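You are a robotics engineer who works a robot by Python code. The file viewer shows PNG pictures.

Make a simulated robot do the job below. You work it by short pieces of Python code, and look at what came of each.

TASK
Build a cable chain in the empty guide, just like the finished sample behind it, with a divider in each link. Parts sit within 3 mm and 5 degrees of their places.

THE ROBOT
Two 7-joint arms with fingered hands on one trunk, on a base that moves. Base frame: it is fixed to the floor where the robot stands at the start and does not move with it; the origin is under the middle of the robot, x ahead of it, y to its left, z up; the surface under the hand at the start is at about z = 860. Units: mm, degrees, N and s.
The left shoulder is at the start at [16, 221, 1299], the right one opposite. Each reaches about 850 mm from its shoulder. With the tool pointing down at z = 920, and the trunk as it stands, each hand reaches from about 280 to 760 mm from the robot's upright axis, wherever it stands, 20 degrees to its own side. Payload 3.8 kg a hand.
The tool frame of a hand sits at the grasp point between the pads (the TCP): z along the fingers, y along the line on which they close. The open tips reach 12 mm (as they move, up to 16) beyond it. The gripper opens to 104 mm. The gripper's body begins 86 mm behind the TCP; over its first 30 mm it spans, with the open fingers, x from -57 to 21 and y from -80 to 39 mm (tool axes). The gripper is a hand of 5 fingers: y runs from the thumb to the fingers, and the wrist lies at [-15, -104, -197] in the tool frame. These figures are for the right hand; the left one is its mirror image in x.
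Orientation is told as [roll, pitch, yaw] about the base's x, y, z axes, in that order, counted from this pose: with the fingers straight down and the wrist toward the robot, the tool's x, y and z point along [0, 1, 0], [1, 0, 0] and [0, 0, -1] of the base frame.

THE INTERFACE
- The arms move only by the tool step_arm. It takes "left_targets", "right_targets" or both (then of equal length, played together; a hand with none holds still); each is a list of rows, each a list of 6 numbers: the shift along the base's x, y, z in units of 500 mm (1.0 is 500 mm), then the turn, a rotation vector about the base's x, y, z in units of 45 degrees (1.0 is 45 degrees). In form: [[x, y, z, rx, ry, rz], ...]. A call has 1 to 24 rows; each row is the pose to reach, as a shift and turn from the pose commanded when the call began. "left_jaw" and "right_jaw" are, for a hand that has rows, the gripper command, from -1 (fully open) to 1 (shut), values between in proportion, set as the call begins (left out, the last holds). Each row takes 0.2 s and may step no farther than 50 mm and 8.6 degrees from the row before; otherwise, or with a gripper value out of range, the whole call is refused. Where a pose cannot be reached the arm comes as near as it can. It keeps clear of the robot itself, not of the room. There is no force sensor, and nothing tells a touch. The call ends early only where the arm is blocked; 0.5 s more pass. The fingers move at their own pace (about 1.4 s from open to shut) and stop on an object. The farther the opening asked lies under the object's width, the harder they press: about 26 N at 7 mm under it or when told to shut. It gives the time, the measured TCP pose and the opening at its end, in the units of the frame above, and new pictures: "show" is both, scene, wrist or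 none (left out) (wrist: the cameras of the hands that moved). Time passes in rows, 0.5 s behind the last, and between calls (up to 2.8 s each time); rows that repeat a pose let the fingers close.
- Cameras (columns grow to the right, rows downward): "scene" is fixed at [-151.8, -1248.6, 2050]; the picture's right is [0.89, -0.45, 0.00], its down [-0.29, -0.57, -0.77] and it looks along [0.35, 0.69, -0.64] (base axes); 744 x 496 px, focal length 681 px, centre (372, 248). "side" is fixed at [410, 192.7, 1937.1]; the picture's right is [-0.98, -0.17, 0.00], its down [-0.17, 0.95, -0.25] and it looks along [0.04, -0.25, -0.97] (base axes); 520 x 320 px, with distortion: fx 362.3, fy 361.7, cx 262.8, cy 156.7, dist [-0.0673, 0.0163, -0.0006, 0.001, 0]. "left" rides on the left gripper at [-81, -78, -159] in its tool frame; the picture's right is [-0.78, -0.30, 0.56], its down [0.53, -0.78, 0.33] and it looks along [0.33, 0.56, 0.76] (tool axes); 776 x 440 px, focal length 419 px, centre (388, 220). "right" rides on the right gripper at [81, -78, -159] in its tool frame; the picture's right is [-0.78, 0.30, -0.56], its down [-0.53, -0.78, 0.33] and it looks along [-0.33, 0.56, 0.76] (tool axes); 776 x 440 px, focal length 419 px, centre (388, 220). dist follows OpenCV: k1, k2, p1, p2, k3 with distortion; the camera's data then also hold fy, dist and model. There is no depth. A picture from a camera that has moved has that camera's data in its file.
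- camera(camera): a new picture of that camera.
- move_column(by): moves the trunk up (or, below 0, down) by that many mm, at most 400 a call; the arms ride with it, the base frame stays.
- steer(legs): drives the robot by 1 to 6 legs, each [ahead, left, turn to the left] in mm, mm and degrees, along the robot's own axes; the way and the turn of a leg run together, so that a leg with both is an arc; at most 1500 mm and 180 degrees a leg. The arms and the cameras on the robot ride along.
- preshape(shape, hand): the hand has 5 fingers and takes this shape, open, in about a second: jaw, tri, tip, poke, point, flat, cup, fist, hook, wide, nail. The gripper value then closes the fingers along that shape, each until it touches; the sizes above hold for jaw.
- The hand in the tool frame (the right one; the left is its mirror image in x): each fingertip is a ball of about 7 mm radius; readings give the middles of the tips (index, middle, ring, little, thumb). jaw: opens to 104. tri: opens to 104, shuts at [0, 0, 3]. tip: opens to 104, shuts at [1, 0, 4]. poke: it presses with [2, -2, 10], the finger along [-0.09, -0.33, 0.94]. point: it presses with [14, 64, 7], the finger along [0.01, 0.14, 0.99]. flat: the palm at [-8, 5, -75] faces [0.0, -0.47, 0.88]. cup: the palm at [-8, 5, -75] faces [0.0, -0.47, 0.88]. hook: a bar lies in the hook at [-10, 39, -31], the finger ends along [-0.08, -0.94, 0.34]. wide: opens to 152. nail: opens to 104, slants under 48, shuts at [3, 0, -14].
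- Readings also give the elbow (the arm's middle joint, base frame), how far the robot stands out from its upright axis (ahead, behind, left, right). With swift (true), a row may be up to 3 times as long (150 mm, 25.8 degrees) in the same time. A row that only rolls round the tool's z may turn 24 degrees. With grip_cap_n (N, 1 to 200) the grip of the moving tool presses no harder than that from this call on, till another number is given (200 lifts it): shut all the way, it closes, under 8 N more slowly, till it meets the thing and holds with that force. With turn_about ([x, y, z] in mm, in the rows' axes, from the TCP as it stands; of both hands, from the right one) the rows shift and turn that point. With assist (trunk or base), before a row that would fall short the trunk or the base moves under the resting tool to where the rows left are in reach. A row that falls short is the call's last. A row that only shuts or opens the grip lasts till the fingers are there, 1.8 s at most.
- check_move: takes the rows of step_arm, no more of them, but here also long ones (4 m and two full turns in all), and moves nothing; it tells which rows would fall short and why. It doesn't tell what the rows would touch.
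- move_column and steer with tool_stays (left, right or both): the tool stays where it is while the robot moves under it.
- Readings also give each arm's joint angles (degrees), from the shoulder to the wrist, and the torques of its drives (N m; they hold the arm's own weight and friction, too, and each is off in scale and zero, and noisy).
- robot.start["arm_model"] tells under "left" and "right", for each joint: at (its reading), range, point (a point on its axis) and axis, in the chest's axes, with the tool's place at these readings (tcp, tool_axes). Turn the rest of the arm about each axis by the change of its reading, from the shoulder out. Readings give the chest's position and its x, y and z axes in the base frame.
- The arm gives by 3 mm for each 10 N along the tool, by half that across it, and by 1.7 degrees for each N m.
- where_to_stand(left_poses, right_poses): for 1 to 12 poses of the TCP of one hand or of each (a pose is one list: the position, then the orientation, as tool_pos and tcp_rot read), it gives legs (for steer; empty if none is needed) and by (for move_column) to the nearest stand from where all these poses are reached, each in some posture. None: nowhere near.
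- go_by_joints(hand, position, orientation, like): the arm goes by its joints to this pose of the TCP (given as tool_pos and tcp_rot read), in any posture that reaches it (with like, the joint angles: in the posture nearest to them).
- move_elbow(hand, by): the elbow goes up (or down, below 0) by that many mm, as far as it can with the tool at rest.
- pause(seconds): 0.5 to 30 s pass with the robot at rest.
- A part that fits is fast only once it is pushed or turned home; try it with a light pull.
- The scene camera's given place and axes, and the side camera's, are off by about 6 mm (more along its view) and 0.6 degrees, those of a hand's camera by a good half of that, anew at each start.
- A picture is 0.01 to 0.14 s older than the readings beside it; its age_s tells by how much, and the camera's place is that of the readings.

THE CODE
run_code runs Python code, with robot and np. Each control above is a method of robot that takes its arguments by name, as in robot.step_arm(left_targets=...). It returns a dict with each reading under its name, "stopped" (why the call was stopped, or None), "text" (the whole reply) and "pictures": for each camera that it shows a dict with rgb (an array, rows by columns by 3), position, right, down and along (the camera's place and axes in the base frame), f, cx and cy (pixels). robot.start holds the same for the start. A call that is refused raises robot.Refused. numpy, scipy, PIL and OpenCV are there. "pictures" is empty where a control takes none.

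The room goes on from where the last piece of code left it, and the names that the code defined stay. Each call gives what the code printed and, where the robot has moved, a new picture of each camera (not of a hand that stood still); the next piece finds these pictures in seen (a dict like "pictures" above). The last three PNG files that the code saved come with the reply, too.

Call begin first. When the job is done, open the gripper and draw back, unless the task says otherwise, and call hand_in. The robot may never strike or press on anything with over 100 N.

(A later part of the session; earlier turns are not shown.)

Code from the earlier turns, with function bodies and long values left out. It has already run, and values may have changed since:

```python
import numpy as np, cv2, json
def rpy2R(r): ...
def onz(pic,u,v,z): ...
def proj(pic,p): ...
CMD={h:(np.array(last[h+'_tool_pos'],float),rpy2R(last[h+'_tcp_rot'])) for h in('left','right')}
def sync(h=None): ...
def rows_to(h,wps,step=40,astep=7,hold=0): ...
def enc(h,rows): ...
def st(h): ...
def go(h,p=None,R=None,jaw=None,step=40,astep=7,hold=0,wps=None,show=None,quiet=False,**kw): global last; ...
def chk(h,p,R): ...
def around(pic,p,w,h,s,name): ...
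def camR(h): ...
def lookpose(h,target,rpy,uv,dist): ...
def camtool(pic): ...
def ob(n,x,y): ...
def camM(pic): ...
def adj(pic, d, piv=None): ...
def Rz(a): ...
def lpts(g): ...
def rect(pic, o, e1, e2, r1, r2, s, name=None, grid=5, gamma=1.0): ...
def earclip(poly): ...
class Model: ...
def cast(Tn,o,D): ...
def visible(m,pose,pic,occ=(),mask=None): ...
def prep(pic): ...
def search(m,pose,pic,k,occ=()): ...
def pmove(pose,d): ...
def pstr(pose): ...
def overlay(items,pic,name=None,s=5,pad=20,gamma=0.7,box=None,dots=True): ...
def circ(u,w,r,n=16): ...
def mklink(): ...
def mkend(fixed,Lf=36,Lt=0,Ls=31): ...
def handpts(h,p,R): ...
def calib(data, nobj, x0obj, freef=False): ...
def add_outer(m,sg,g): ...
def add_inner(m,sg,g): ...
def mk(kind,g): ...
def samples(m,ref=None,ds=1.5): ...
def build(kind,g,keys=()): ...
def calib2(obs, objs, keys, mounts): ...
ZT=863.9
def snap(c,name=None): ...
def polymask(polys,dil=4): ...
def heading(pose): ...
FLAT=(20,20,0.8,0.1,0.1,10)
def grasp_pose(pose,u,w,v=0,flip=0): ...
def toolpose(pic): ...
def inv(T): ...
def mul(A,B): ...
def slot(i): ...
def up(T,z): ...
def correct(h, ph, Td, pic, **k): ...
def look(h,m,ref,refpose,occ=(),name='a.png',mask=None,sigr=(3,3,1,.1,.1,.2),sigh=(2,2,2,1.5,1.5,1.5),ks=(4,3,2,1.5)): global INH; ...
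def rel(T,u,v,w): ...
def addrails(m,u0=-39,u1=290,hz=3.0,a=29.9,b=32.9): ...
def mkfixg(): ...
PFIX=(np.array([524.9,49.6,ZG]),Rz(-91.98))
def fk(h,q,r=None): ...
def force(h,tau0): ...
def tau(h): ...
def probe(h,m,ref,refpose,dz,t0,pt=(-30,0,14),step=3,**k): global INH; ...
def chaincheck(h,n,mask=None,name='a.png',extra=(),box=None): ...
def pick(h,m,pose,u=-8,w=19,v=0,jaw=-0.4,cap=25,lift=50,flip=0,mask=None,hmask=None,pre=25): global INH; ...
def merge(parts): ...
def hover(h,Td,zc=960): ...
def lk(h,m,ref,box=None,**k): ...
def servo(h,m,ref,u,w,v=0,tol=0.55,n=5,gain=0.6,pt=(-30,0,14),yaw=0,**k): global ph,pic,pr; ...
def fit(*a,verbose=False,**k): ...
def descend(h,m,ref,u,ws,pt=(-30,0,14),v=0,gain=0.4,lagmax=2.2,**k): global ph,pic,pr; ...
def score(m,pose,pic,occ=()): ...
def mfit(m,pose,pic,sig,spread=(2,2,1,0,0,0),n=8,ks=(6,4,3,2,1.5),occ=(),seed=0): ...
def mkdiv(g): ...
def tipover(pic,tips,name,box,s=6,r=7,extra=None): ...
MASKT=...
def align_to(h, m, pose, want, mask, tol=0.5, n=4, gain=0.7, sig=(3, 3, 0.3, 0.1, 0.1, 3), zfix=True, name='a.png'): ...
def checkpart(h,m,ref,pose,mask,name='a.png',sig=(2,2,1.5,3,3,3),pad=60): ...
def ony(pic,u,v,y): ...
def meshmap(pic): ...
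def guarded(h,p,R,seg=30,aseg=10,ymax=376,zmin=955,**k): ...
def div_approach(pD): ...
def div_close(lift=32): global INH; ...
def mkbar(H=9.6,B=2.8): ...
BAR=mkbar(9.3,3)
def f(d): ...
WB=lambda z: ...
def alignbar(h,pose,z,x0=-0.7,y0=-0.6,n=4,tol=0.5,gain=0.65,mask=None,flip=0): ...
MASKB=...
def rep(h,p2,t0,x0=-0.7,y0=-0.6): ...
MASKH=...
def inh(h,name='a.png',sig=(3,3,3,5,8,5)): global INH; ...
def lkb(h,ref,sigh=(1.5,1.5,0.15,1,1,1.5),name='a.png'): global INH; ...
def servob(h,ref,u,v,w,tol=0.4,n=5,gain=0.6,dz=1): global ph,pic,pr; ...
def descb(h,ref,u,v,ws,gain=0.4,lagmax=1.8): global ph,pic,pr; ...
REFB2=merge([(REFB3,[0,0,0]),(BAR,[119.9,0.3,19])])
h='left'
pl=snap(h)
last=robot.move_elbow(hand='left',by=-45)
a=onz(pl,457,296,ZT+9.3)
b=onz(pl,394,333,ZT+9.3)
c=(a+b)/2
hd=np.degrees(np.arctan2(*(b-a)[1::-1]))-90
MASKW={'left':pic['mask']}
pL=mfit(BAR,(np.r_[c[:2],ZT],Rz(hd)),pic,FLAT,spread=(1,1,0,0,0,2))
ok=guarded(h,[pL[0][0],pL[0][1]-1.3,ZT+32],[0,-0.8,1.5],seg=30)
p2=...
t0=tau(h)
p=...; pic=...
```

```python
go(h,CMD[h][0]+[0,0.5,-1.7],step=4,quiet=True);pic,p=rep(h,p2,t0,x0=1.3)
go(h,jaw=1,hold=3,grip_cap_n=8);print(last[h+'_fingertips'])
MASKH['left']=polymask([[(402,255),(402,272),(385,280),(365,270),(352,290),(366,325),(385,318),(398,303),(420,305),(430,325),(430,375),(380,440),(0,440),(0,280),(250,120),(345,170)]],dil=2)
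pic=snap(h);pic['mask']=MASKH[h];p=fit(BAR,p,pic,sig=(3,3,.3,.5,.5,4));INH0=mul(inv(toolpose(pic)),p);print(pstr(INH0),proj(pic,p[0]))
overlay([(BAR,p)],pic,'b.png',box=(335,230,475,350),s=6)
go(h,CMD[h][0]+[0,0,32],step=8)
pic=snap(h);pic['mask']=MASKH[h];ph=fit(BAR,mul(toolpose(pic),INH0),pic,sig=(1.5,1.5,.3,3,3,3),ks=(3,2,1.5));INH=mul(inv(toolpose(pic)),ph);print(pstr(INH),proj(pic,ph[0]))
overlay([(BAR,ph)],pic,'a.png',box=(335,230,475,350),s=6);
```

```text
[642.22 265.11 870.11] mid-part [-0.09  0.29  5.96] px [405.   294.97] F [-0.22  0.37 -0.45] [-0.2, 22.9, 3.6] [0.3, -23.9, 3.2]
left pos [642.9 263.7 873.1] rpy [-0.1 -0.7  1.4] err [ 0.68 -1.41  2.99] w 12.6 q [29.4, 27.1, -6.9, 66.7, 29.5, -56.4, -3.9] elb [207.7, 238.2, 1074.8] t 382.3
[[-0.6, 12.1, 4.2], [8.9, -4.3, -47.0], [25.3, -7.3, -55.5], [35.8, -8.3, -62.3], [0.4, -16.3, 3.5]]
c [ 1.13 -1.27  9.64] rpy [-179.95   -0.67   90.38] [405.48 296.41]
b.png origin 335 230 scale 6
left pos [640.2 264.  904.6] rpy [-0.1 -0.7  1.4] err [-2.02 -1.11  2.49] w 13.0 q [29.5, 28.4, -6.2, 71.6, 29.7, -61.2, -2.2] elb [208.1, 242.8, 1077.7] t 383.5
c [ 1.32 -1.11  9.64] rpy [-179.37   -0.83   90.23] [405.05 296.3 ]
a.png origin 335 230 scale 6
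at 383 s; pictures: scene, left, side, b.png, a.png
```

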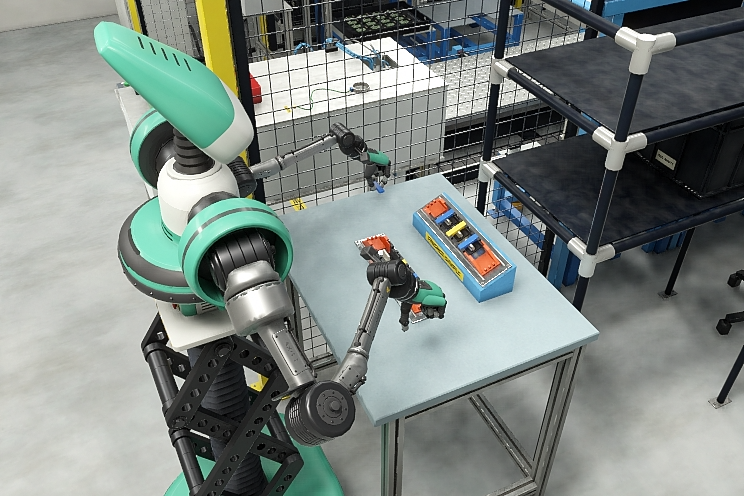

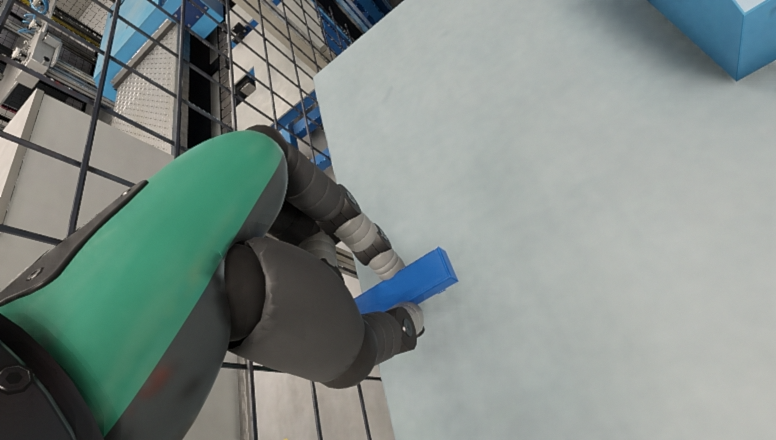

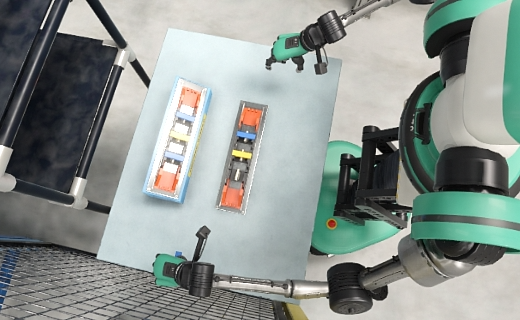

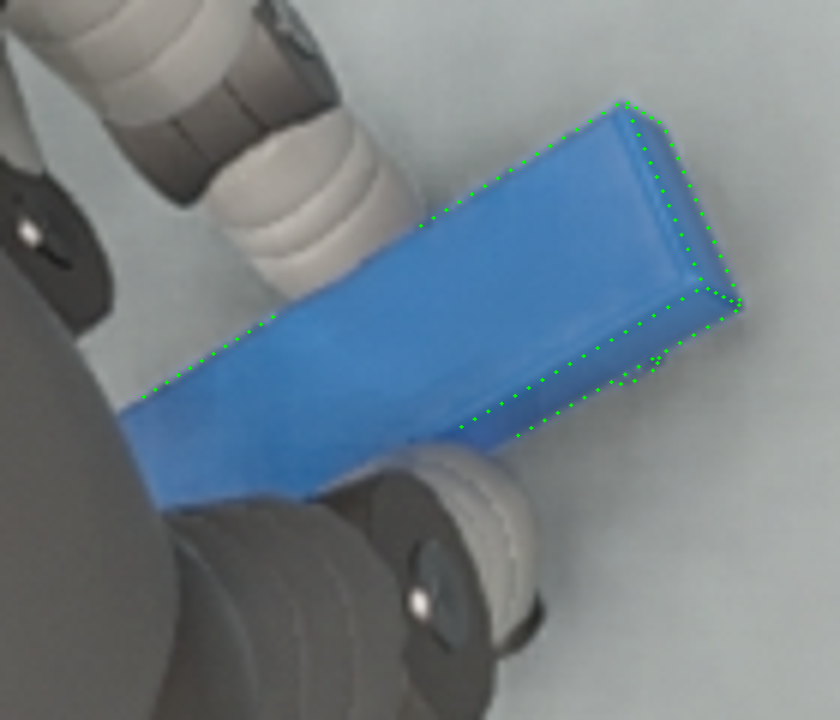

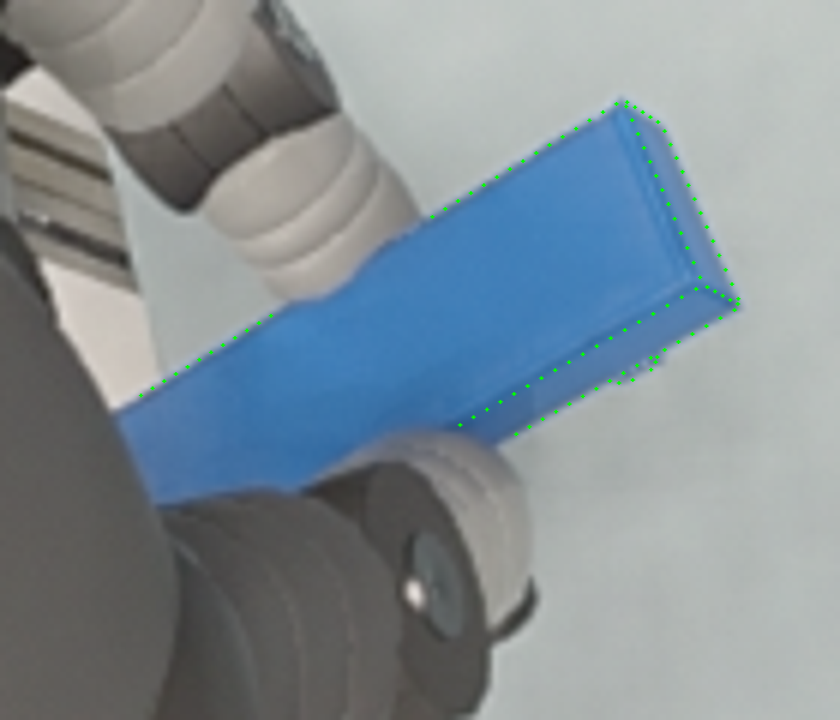

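```python
Rl=lambda y:Rz(y)@rpy2R([0,-0.8,0])
ok=guarded(h,[600,225,935],Rl(0),seg=35) and guarded(h,[440,130,935],Rl(-25),seg=35) and guarded(h,[400,-20,925],Rl(-70),seg=30,aseg=8)
pic=snap(h);pic['mask']=MASKH[h];ph=fit(BAR,mul(toolpose(pic),INH),pic,sig=(1.5,1.5,.3,3,3,3),ks=(3,2,1.5));print(pstr(mul(inv(toolpose(pic)),ph)),pstr(ph))
```

```text
[621. 245. 919.] elbow [189.9, 248.6, 1063.9] ymax 312
[600. 225. 935.] elbow [170.6, 249.5, 1060.0] ymax 318
left pos [599.7 221.1 936.9] rpy [ 0.1 -0.9  0. ] err [-0.3 -3.9  1.9] w 13.0 q [20.5, 29.8, -4.8, 91.0, 28.0, -69.6, 5.0] elb [170.6, 249.5, 1060.0] t 385.5
[573. 209. 935.] elbow [151.5, 252.5, 1052.1] ymax 322
[547. 193. 935.] elbow [126.3, 259.4, 1045.6] ymax 330
[520. 178. 935.] elbow [104.5, 263.7, 1044.3] ymax 337
[493. 162. 935.] elbow [82.2, 267.9, 1046.7] ymax 343
[467. 146. 935.] elbow [64.2, 274.9, 1050.0] ymax 349
[440. 130. 935.] elbow [44.2, 277.6, 1051.1] ymax 354
left pos [440.  128.9 937.9] rpy [  0.2  -1.  -25.1] err [ 0.  -1.1  2.9] w 12.7 q [-9.9, 35.6, 1.9, 125.3, 41.1, -70.6, -5.7] elb [44.2, 277.6, 1051.1] t 391.8
[433. 105. 933.] elbow [49.9, 279.5, 1053.0] ymax 358
[427.  80. 932.] elbow [58.1, 281.8, 1056.3] ymax 359
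[420.  55. 930.] elbow [68.6, 277.6, 1052.6] ymax 355
[413.  30. 928.] elbow [79.0, 275.6, 1046.9] ymax 352
[407.   5. 927.] elbow [94.1, 268.8, 1045.5] ymax 347
[400. -20. 925.] elbow [111.1, 255.9, 1045.0] ymax 337
left pos [401.2 -21.5 927. ] rpy [  0.   -0.5 -69.7] err [ 1.2 -1.5  2. ] w 12.7 q [6.7, 33.7, -22.9, 120.6, 55.3, -76.1, -32.8] elb [111.1, 255.9, 1045.0] t 396.7
c [ 1.6  -1.27  9.63] rpy [-178.95   -1.1    91.35] c [401.11 -21.45 917.12] rpy [  1.03   0.52 -71.01]
at 397 s; pictures: scene, left, side
```

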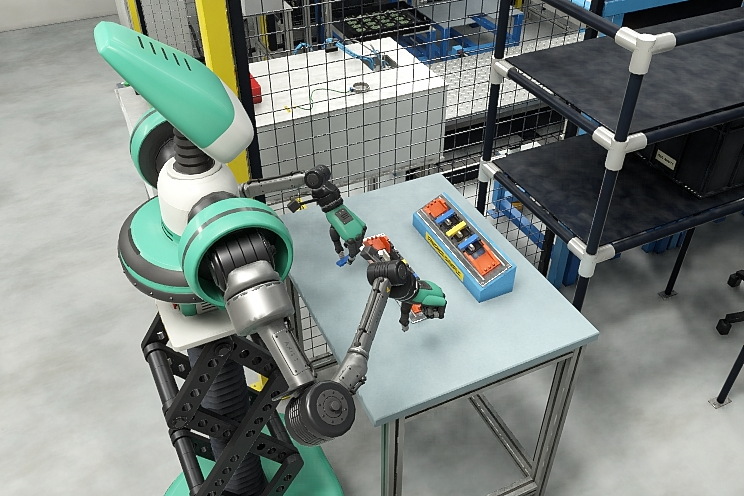

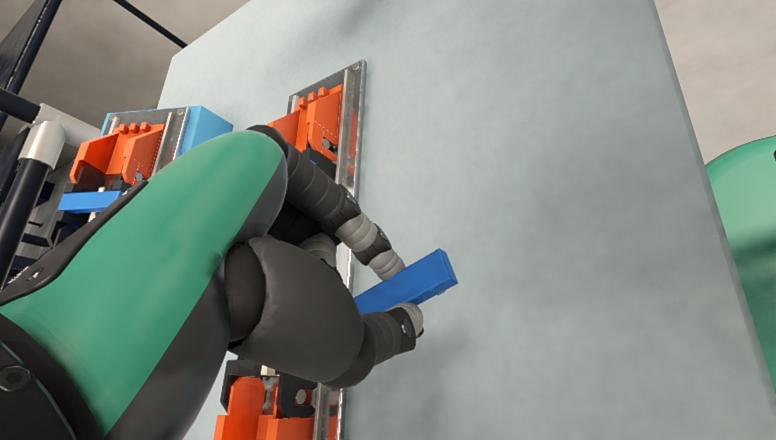

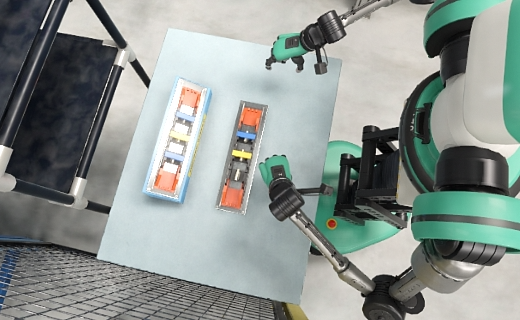

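```python
INH=mul(inv(toolpose(pic)),ph)
go(h,CMD[h][0]+[0,0,-45],step=12,quiet=True);t0=tau(h)
for i in range(6):
    pic=snap(h);zb=mul(toolpose(pic),INH)[0][2]-ZT;print('gap %.1f'%zb,force(h,t0))
    if zb<0.5: break
    go(h,CMD[h][0]+[0,0,-min(5,zb+0.3)],step=3,quiet=True)
go(h,jaw=0.3,hold=3,quiet=True)
go(h,CMD[h][0]+[0,0,30],step=8)
pic=snap(h);pic['mask']=MASKB[h];pL=mfit(BAR,(np.r_[ph[0][:2],ZT],Rz(heading(ph))),pic,FLAT,spread=(1,1,0,0,0,2));overlay([(BAR,pL)],pic,'a.png');
```

```text
gap 8.0 [0. 0. 0.]
gap 4.3 [ 0.88  0.7  -0.24]
gap -1.0 [-1.21  2.07  0.48]
left pos [399.6 -21.3 901. ] rpy [ -0.1  -0.7 -70.1] err [-0.4  -1.3   0.64] w 34.5 q [4.9, 33.0, -23.6, 117.7, 54.3, -73.2, -35.9] elb [100.3, 254.3, 1039.8] t 402.9
scores [np.float64(0.55), np.float64(0.55), np.float64(0.55), np.float64(0.55), np.float64(0.55), np.float64(0.55), np.float64(0.55), np.float64(0.55)] c [398.64 -19.67 863.82] rpy [ -0.     0.   -70.59]
a.png origin 359 244 scale 5
at 403 s; pictures: scene, left, side, a.png
```

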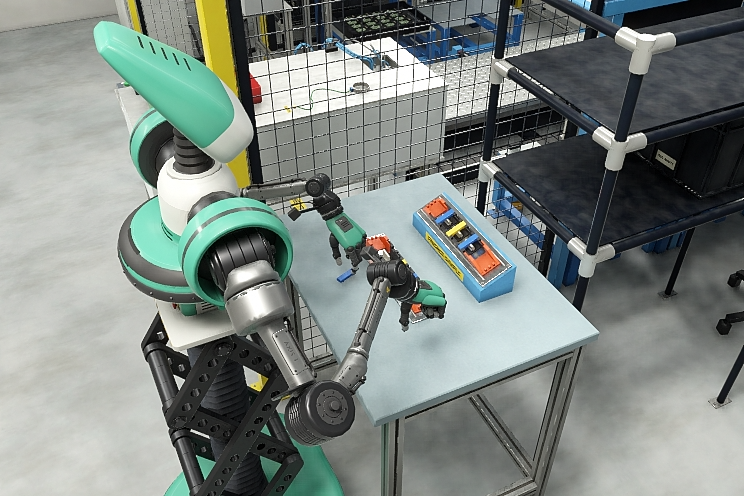

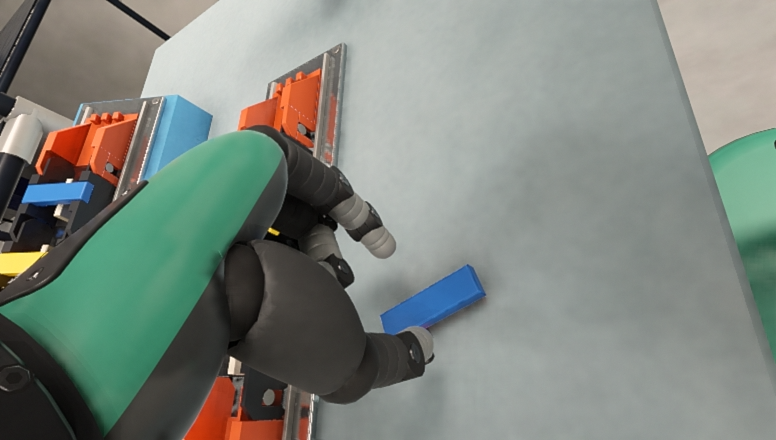

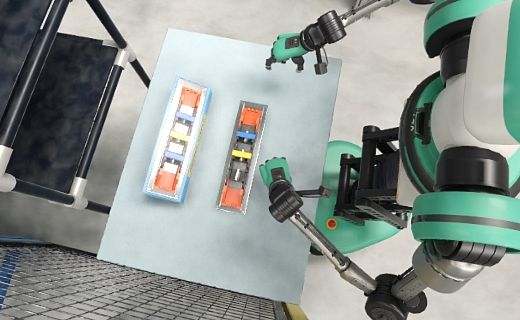

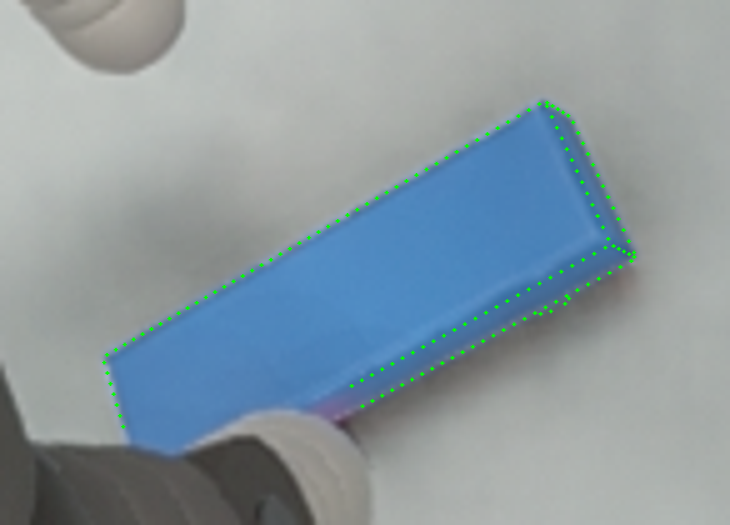

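```python
ok=guarded(h,[405,0,950],Rl(-65),seg=35) and guarded(h,[450,130,955],Rl(-25),seg=35) and guarded(h,[600,235,965],Rl(0),seg=35)
if ok:
    h='right';Ry=Rz(heading(pL)+90)@rpy2R([0,-1.1,0])
    print(chk(h,np.r_[pL[0][:2],950],Ry))
    ok=go(h,np.r_[pL[0][:2],950],Ry,step=30)
```

```text
[402. -10. 925.] elbow [103.2, 263.3, 1045.4] ymax 341
[405.   0. 950.] elbow [104.8, 271.7, 1051.7] ymax 348
left pos [404.   -0.4 952.3] rpy [  0.1  -0.8 -65.1] err [-1.  -0.4  2.3] w 34.5 q [5.8, 35.8, -18.3, 124.2, 56.3, -77.8, -28.1] elb [104.8, 271.7, 1051.7] t 404.5
[416.  32. 951.] elbow [88.1, 278.4, 1054.9] ymax 354
[428.  65. 952.] elbow [75.6, 282.9, 1053.0] ymax 359
[439.  98. 954.] elbow [64.7, 282.1, 1052.8] ymax 360
[450. 130. 955.] elbow [60.4, 279.3, 1053.8] ymax 358
left pos [450.2 127.7 956.8] rpy [ -0.1  -0.9 -25.1] err [ 0.2 -2.3  1.8] w 34.5 q [-6.0, 36.5, 1.3, 125.2, 42.5, -73.6, -4.1] elb [60.4, 279.3, 1053.8] t 408.5
[475. 148. 957.] elbow [75.2, 279.3, 1054.0] ymax 356
[500. 165. 958.] elbow [93.7, 279.1, 1051.1] ymax 353
[525. 182. 960.] elbow [114.0, 275.9, 1055.4] ymax 349
[550. 200. 962.] elbow [136.8, 271.7, 1059.4] ymax 343
[575. 218. 963.] elbow [157.1, 268.2, 1064.1] ymax 338
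[600. 235. 965.] elbow [176.4, 263.2, 1070.9] ymax 331
left pos [599.5 232.8 967.8] rpy [-0.1 -0.9 -0.1] err [-0.5 -2.2  2.8] w 34.5 q [22.6, 32.6, -4.3, 92.3, 31.1, -73.0, 5.1] elb [176.4, 263.2, 1070.9] t 414.5
every row is in reach
right fingertips at the last pose, as now bent (base frame): [[438.0, -6.0, 947.0], [397.0, -30.0, 997.0], [399.0, -46.0, 1005.0], [402.0, -57.0, 1012.0], [358.0, -34.0, 947.0]]
right pos [399.5 -18.9 950.7] rpy [-0.2 -0.8 19.6] err [0.86 0.77 0.7 ] w 69.9 q [25.6, 9.0, -61.4, 114.1, -0.8, -90.0, 45.2] elb [193.1, -354.9, 1030.5] t 417.2
at 417 s; pictures: scene, right, left, side
```

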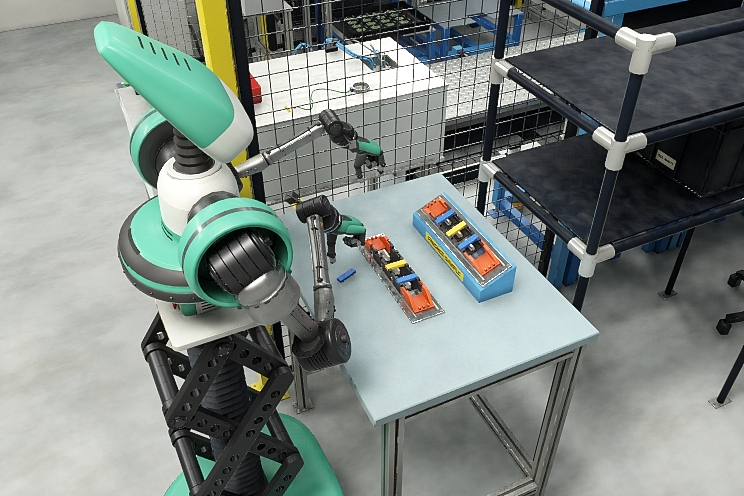

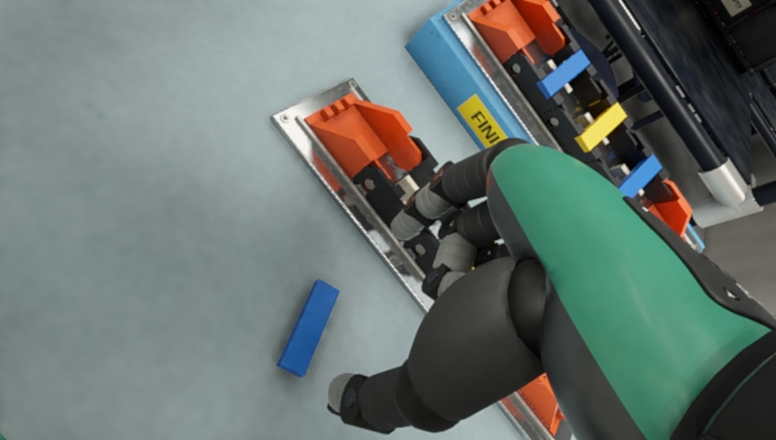

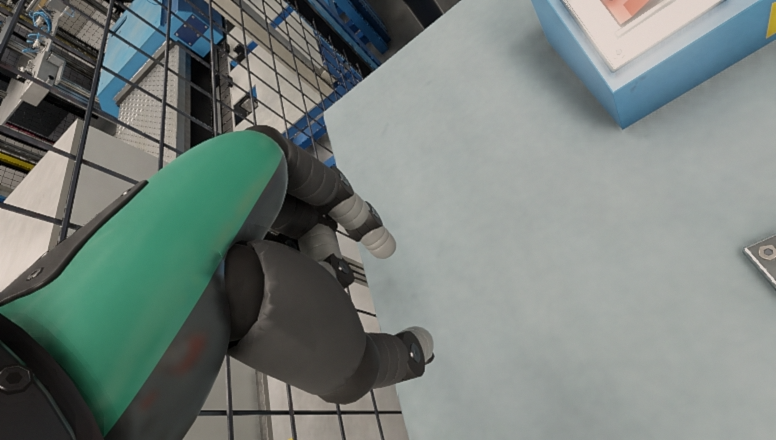

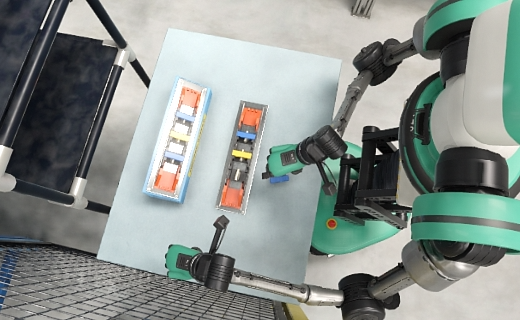

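```python
pic=snap(h);pic['mask']=MASKB[h];pL=fit(BAR,pL,pic,sig=FLAT);print(pstr(pL))
go(h,np.r_[pL[0][:2],ZT+30],Ry,step=15)
p2,pic=alignbar(h,pL,20)
t0=tau(h)
for dz in (-10,-2.5):
    go(h,CMD[h][0]+[0,0,dz],step=4,quiet=True);pic,p=rep(h,p2,t0)
overlay([(BAR,p)],pic,'a.png',pad=50);
```

```text
c [399.63 -20.05 863.77] rpy [ -0.     0.   -70.73]
right pos [399.2 -18.7 893. ] rpy [ 0.1 -0.9 19.5] err [-0.43  1.35 -0.9 ] w 69.9 q [22.1, 10.9, -63.3, 108.2, -3.8, -80.9, 47.2] elb [177.1, -366.7, 1020.0] t 418.6
part c [398.67 -20.62 863.68] rpy [ -0.     0.   -70.74] sc 0.45 e [-0.77 -0.03 -5.49] dyaw -0.2
part c [398.18 -20.43 863.67] rpy [ -0.     0.   -70.81] sc 0.40 e [ 0.59  0.11 -2.25] dyaw -0.3
part c [399.22 -20.93 863.72] rpy [ -0.     0.   -70.76] sc 0.45 e [ 0.62 -0.16 -0.52] dyaw 0.3
part c [398.62 -20.64 863.66] rpy [ -0.     0.   -70.91] sc 0.42 e [-1.02  0.31  0.52] dyaw 0.1
a.png origin 273 199 scale 5
[399.92 -20.1  877.29] mid-part [ 1.01 -1.15  7.9 ] px [365.46 302.86] F [-1.55 -0.54  0.5 ] [-0.2, 42.0, 4.2] [0.5, -43.0, 3.9]
[399.92 -20.1  874.79] mid-part [ 0.6  -0.41  7.77] px [367.1  303.31] F [-0.59 -0.06 -0.49] [-0.2, 42.0, 4.2] [0.5, -43.0, 3.9]
a.png origin 285 192 scale 4.933
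at 422 s; pictures: scene, right, side, a.png
```

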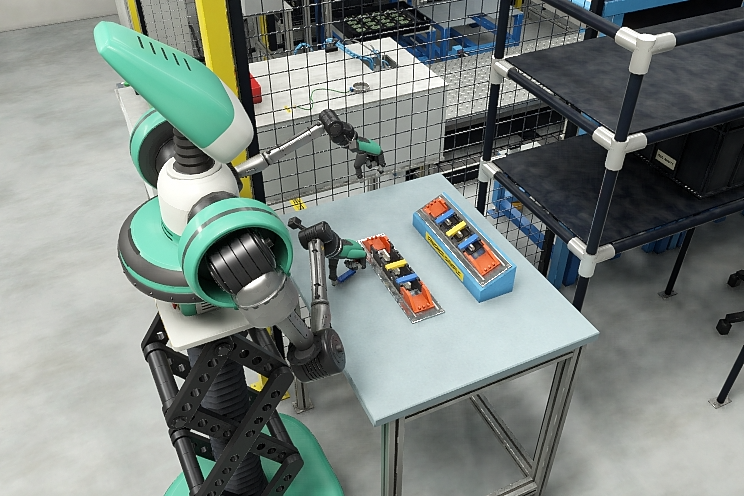

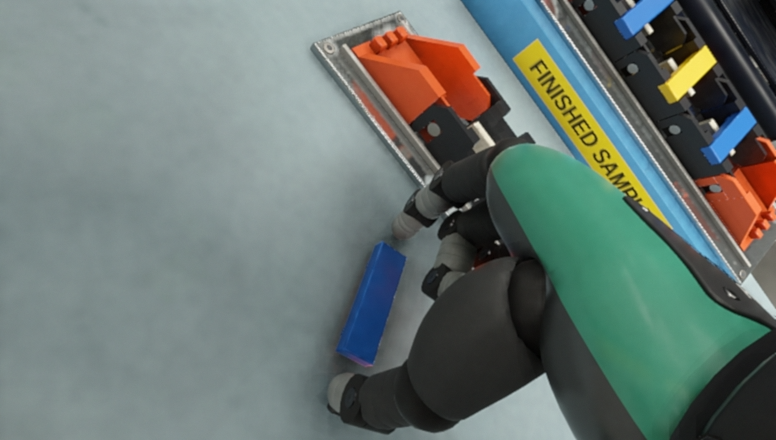

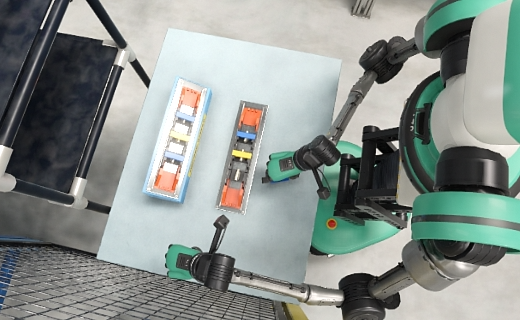

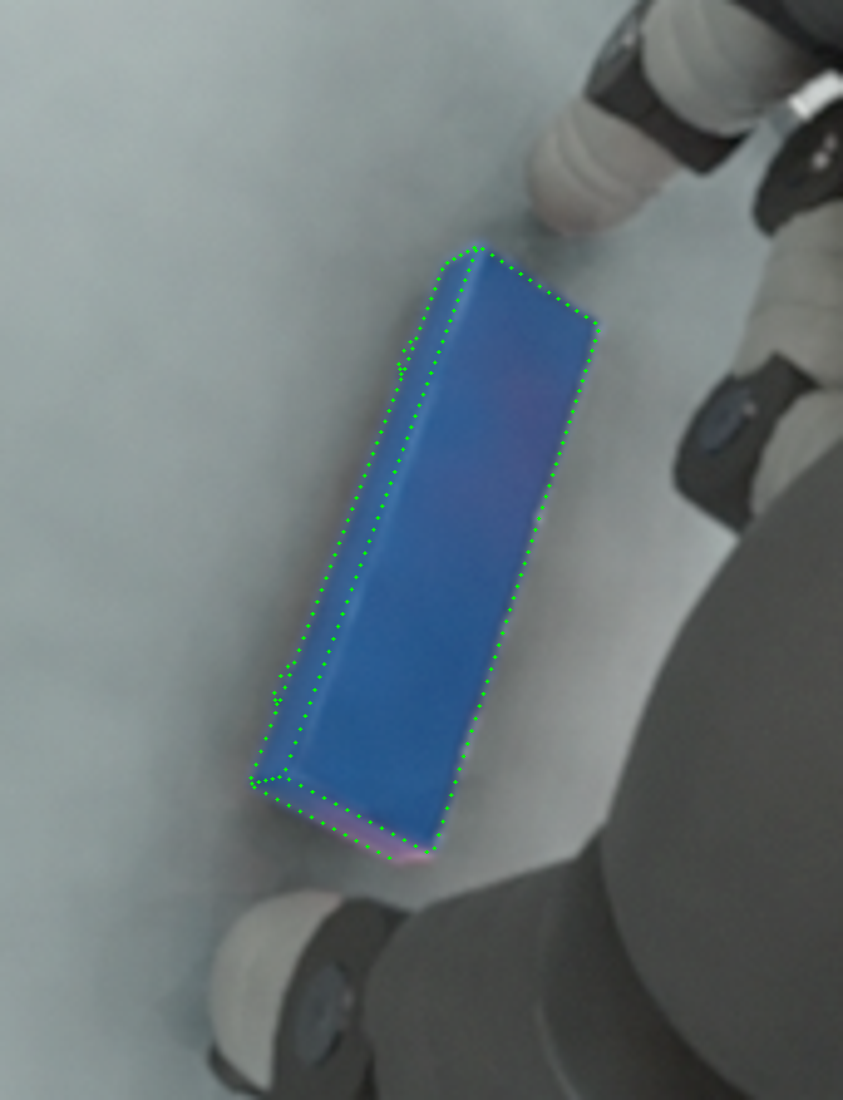

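```python
go(h,CMD[h][0]+[-0.3,0.5,-1.2],step=4,quiet=True);pic,p=rep(h,p2,t0)
go(h,jaw=1,hold=2,grip_cap_n=12);print(last[h+'_fingertips'])
pic=snap(h);pic['mask']=MASKH[h];p=fit(BAR,p,pic,sig=(3,3,.3,.5,.5,3));INH0=mul(inv(toolpose(pic)),p);print(pstr(INH0),proj(pic,p[0]))
go(h,CMD[h][0]+[0,0,40],step=8)
pic=snap(h);pic['mask']=MASKH[h];ph=fit(BAR,mul(toolpose(pic),INH0),pic,sig=(1.5,1.5,.15,1,1,1.5),ks=(3,2,1.5));INH=mul(inv(toolpose(pic)),ph);print(pstr(INH),proj(pic,ph[0]))
overlay([(BAR,ph)],pic,'a.png',box=(320,220,430,380),s=6);
```

```text
[399.62 -19.6  873.59] mid-part [ 0.82 -0.68  5.99] px [368.41 302.49] F [-0.63  1.2  -0.62] [-0.2, 42.0, 4.2] [0.5, -43.0, 3.9]
right pos [398.3 -20.2 873.2] rpy [ 0.  -0.9 19. ] err [-1.32 -0.6  -0.39] w 49.5 q [21.9, 11.6, -64.7, 105.7, -4.6, -78.0, 49.3] elb [172.2, -369.1, 1023.0] t 424.2
[[-0.3, 31.0, 3.8], [-8.5, -3.7, -55.6], [-25.6, -6.4, -62.6], [-36.3, -6.9, -68.2], [-0.3, -35.6, 2.9]]
c [ 0.   -2.62  9.59] rpy [ 179.1     0.   -179.34] [367.69 305.3 ]
right pos [400.5 -19.4 912.7] rpy [ 0.1 -1.  19. ] err [ 0.88  0.2  -0.89] w 49.6 q [23.4, 10.5, -62.9, 110.4, -2.8, -84.1, 47.2] elb [180.4, -361.7, 1023.8] t 425.7
c [-0.1  -2.69  9.6 ] rpy [ 179.07    0.01 -179.49] [367.82 305.54]
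a.png origin 320 220 scale 6
at 426 s; pictures: scene, right, side, a.png
```

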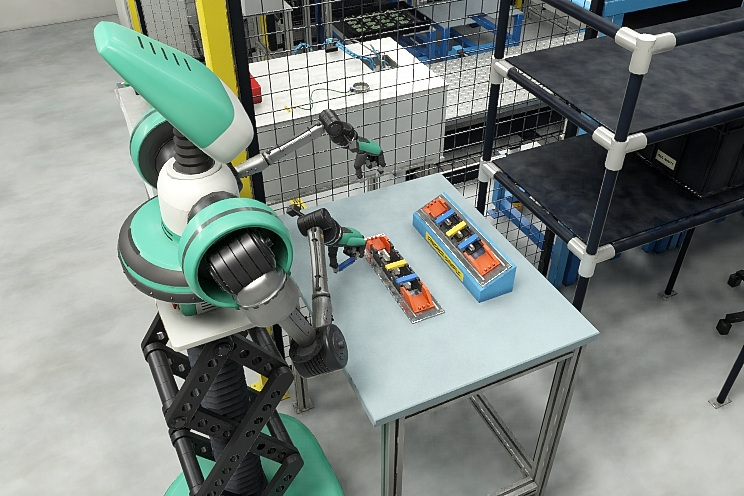

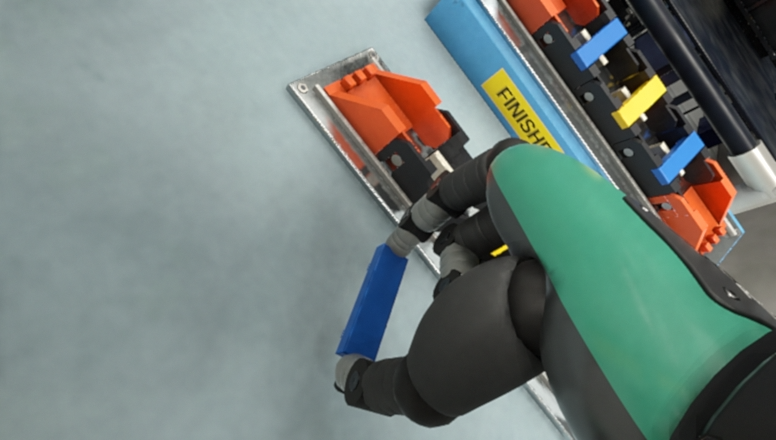

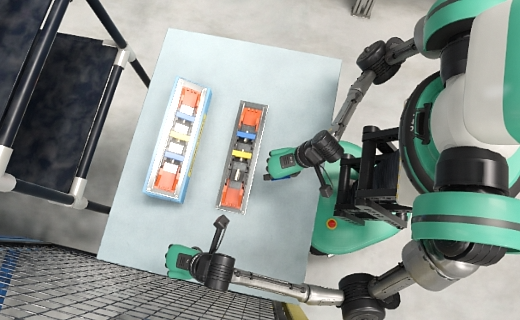

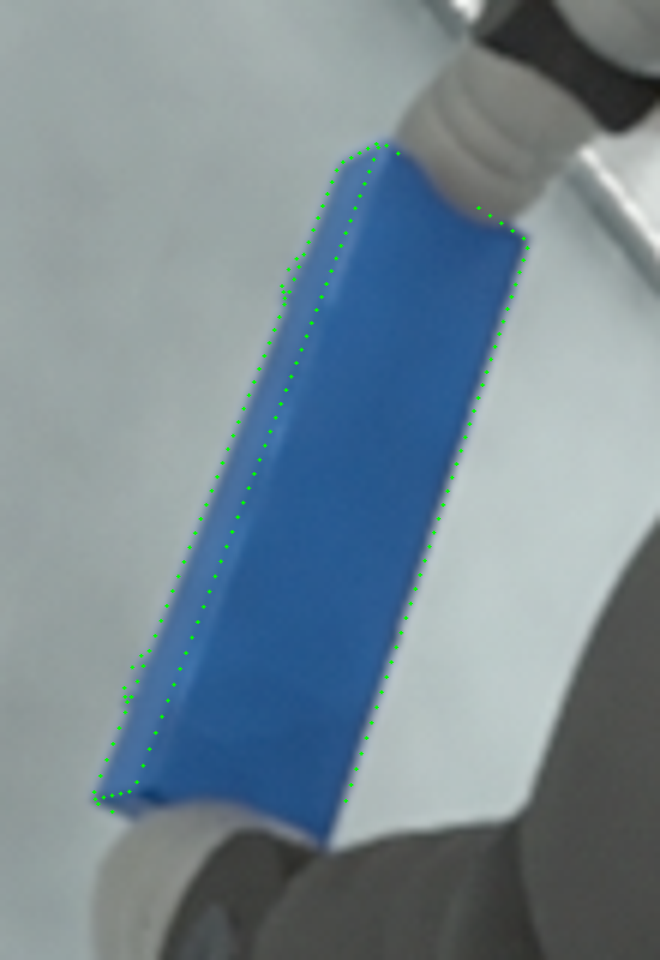

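```python
INH0=INH
ok=hover(h,rel(PFIX,59.9,0.1,46),zc=945)
if ok:
    pic,ph,pr=lkb(h,REFB2)
    print(servob(h,REFB2,59.8,0.1,31.5))
```

```text
right pos [524.2 -10.3 927.9] rpy [ 0.2 -0.8 -1.4] err [-1.26 -0.07  2.06] w 49.1 q [39.8, -1.5, -59.8, 83.0, -0.6, -85.2, 61.0] elb [252.6, -302.2, 1073.3] t 427.4
rel c [59.98  0.08 46.81] rpy [-0.22  0.16  0.69] | inh c [-0.38 -2.36  9.6 ] rpy [ 179.02   -0.06 -179.99] | ref [523.69  48.91 870.5 ] sc 0.42 0.39
a.png origin 270 170 scale 4.4
rel c [60.49  0.32 30.41] rpy [ 0.17 -0.13  0.23] | inh c [-0.36 -2.48  9.6 ] rpy [179.07  -0.07 179.93] | ref [524.34  49.01 869.71] sc 0.41 0.43
a.png origin 270 170 scale 4.4
rel c [60.29  0.34 30.74] rpy [ 0.2  -0.09  0.25] | inh c [-0.36 -2.44  9.6 ] rpy [179.06  -0.08 179.94] | ref [524.37  48.93 869.67] sc 0.39 0.42
a.png origin 270 170 scale 4.4
rel c [60.34  0.62 31.28] rpy [ 0.19 -0.05  0.21] | inh c [-0.34 -2.4   9.6 ] rpy [179.05  -0.08 179.98] | ref [525.8   49.98 869.69] sc 0.40 0.42
a.png origin 270 170 scale 4.4
rel c [60.24  0.74 31.3 ] rpy [ 0.22 -0.05  0.24] | inh c [-0.37 -2.35  9.6 ] rpy [179.06  -0.08 179.96] | ref [525.75  49.98 869.77] sc 0.42 0.42
a.png origin 270 170 scale 4.4
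rel c [59.52 -0.45 31.31] rpy [ 0.16 -0.09  0.29] | inh c [-0.36 -2.47  9.6 ] rpy [179.05  -0.09 179.89] | ref [524.86  49.53 870.78] sc 0.42 0.43
a.png origin 270 170 scale 4.4
False
at 430 s; pictures: scene, right, side, a.png
```

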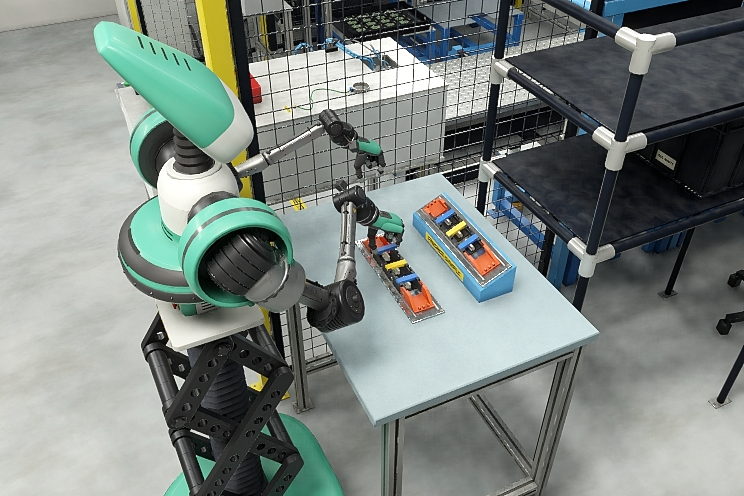

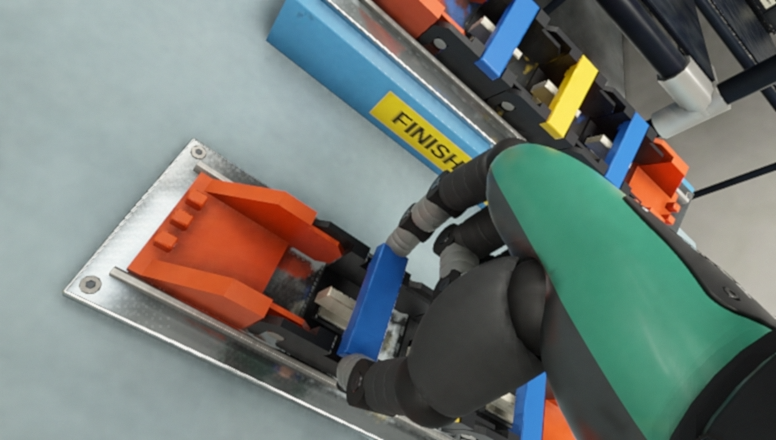

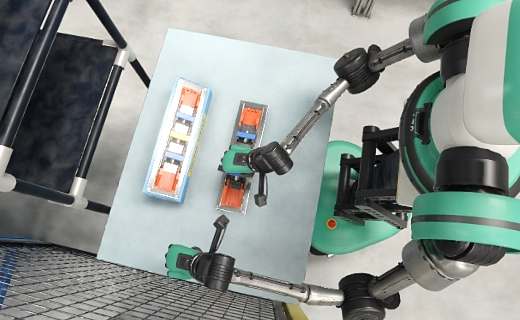

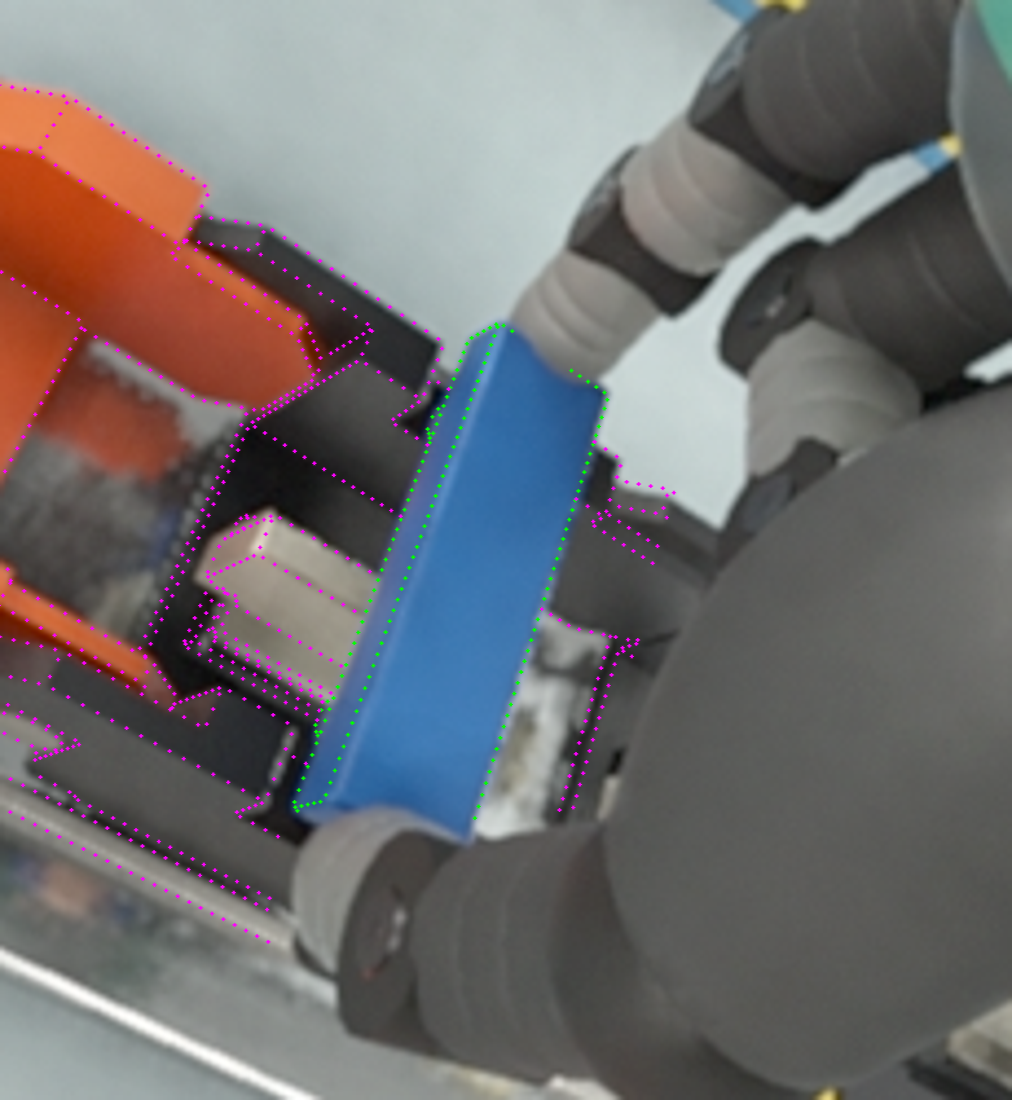

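```python
t00=tau(h)
ok=descb(h,REFB2,59.8,0.2,[28,25.5,23,21,19.5])
if ok:
    for dz in (-1.5,-1.5,-1.5):
        go(h,CMD[h][0]+[0,0,dz],step=3,quiet=True);pic,ph,pr=lkb(h,REFB2);print('   F',force(h,t00),last[h+'_gripper_width'],last[h+'_fingertips'][0],last[h+'_fingertips'][4])
```

```text
rel c [59.47 -0.07 27.88] rpy [ 0.21 -0.05  0.39] | inh c [-0.43 -2.52  9.6 ] rpy [179.03  -0.08 179.81] | ref [525.88  49.51 869.44] sc 0.40 0.44
a.png origin 270 170 scale 4.4
   want 28 F [-0.02  0.03 -0.2 ]
rel c [59.14  0.22 26.08] rpy [0.19 0.02 0.47] | inh c [-0.36 -2.53  9.6 ] rpy [179.09  -0.12 179.73] | ref [524.21  49.59 870.39] sc 0.41 0.44
a.png origin 270 170 scale 4.4
   want 25.5 F [-0.25  0.19 -0.37]
rel c [59.82  0.71 22.18] rpy [0.22 0.03 0.29] | inh c [-0.79 -2.46  9.6 ] rpy [179.06  -0.08 179.85] | ref [525.24  48.58 870.53] sc 0.37 0.43
a.png origin 270 170 scale 4.4
   want 23 F [-1.3  -0.56  0.74]
rel c [59.59 -0.02 22.02] rpy [0.24 0.01 0.25] | inh c [-0.75 -2.52  9.59] rpy [179.1   -0.04 179.88] | ref [524.73  50.15 870.83] sc 0.37 0.42
a.png origin 270 170 scale 4.4
   want 21 F [-1.64 -0.31  0.87]
rel c [59.8   0.4  19.35] rpy [ 0.07 -0.04  0.24] | inh c [-0.8  -2.36  9.6 ] rpy [179.02  -0.09 179.86] | ref [525.12  48.3  870.21] sc 0.34 0.43
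a.png origin 270 170 scale 4.4
   want 19.5 F [-0.04  0.55 -1.15]
rel c [59.76  0.33 19.05] rpy [ 0.1  -0.05  0.02] | inh c [-0.76 -2.49  9.6 ] rpy [ 179.06   -0.05 -179.89] | ref [525.17  48.23 870.15] sc 0.38 0.43
a.png origin 270 170 scale 4.4
   F [ 0.46  0.8  -2.47] 49.1 [0.1, 31.1, 3.3] [-0.7, -34.8, 2.5]
rel c [60.23  0.28 18.79] rpy [0.04 0.04 0.2 ] | inh c [-1.3 -2.4  9.6] rpy [178.97  -0.11 179.9 ] | ref [525.1   48.27 870.2 ] sc 0.34 0.43
a.png origin 270 170 scale 4.4
   F [ 0.66  1.11 -5.87] 49.2 [-1.4, 31.1, 4.2] [-0.7, -34.8, 2.5]
rel c [60.31 -0.1  18.48] rpy [0.14 0.09 0.15] | inh c [-1.46 -2.76  9.59] rpy [178.97  -0.1  179.96] | ref [523.37  48.72 870.08] sc 0.35 0.43
a.png origin 270 170 scale 4.4
   F [ 0.65  1.42 -7.61] 49.3 [-1.4, 31.1, 4.2] [-0.7, -34.8, 2.5]
at 434 s; pictures: scene, right, side, a.png
```

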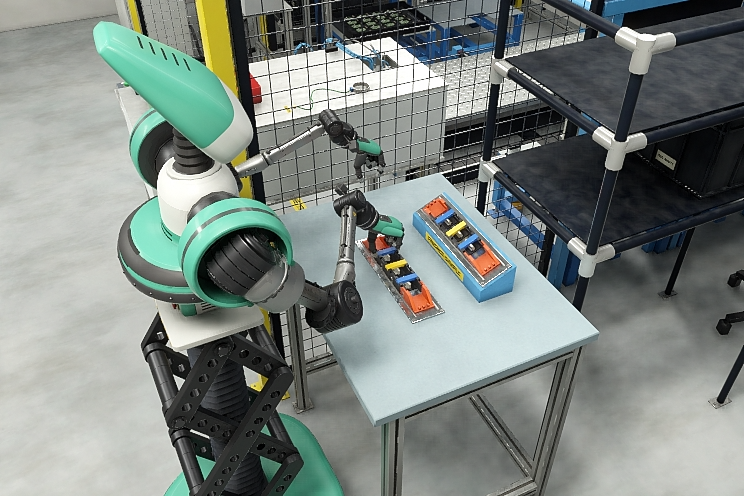

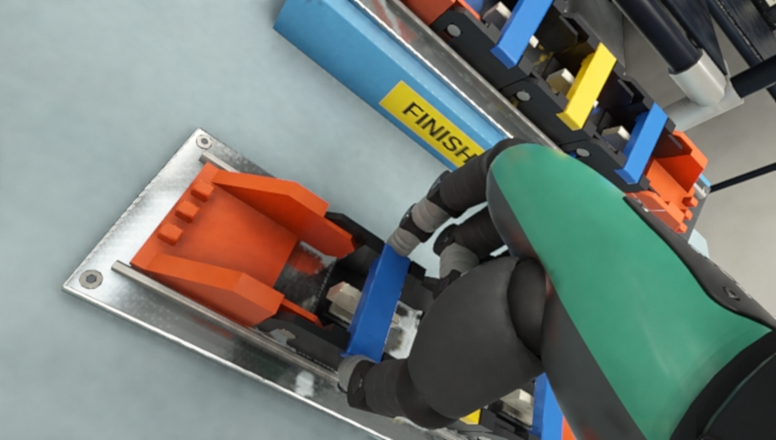

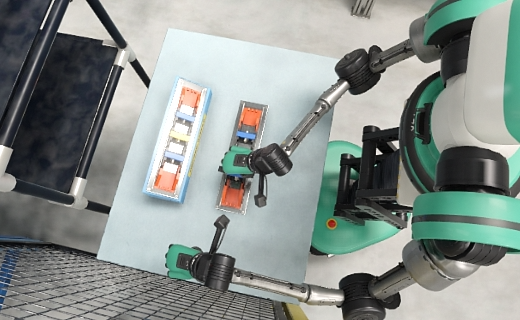

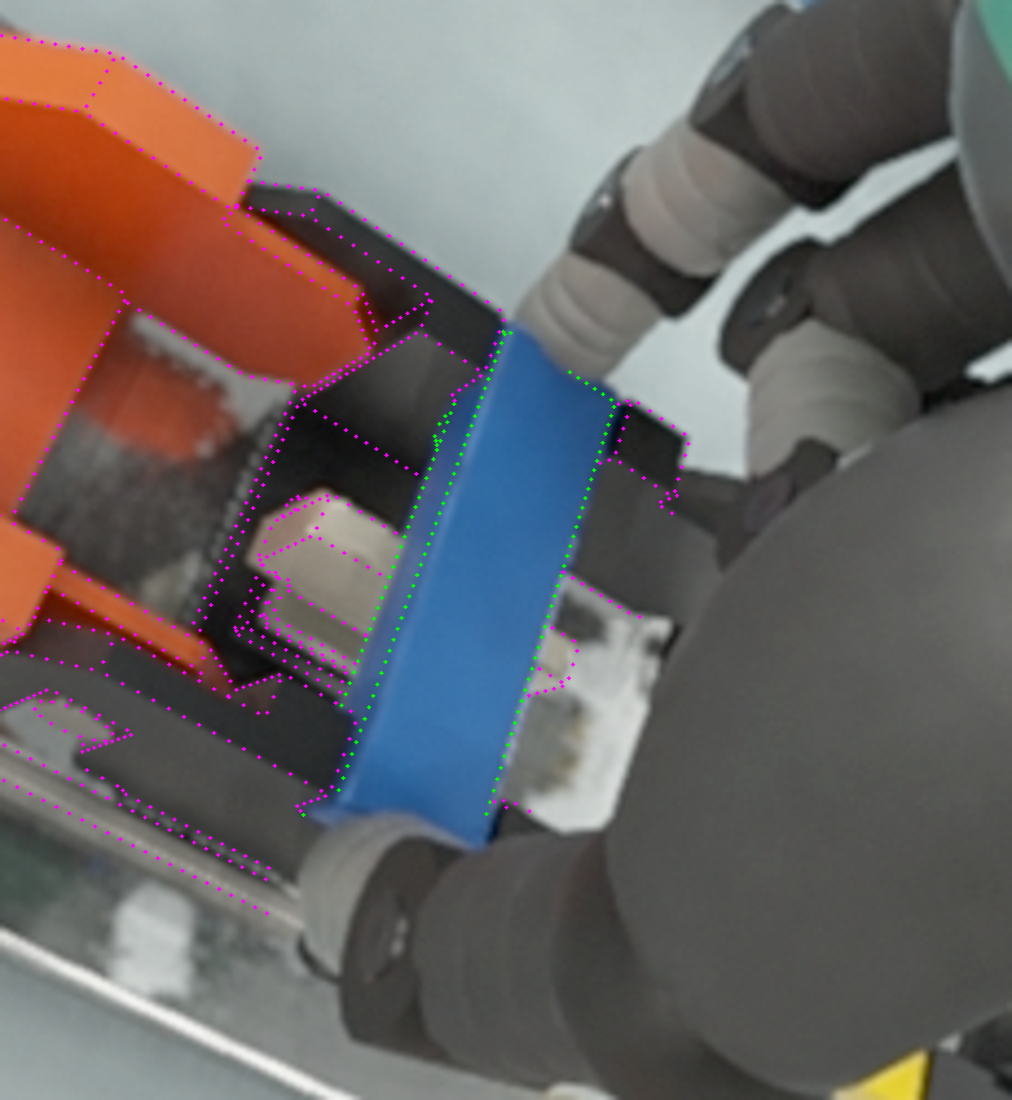

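```python
go(h,CMD[h][0]+[0,0,3.5],step=2,quiet=True);print('   F',force(h,t00))
go(h,jaw=-0.36,hold=3,quiet=True)
go(h,CMD[h][0]+[0,0,25],step=8)
r1=checkpart(h,BAR,REFB2,(np.array([59.9,0.1,19]),np.eye(3)),MASKB[h],sig=(2,2,1,2,2,2),pad=70)
chaincheck(h,1,mask=MASKB[h],name=None);
REFB1=merge([(REFB2,[0,0,0]),(BAR,[59.9,0.1,19])])
```

```text
F [-1.16 -0.92 -1.62]
right pos [526.1  -7.8 922.7] rpy [ 0.  -1.2 -1.8] err [ 1.48  1.25 -0.04] w 70.9 q [39.1, -2.0, -59.7, 82.4, -2.1, -84.9, 61.3] elb [251.3, -300.7, 1069.0] t 438.3
scores [np.float64(0.5), np.float64(0.5), np.float64(0.5), np.float64(0.48), np.float64(0.42)] c [522.61 -10.8  889.14] rpy [  0.51  -0.23 -91.41]
rel c [60.16  0.17 19.39] rpy [ 0.47 -0.25  0.6 ]
a.png origin 255 246 scale 7
1 c [59.7   0.14 -0.46] rpy [ 0.06 -0.37 -0.05]
at 438 s; pictures: scene, right, side, a.png
```

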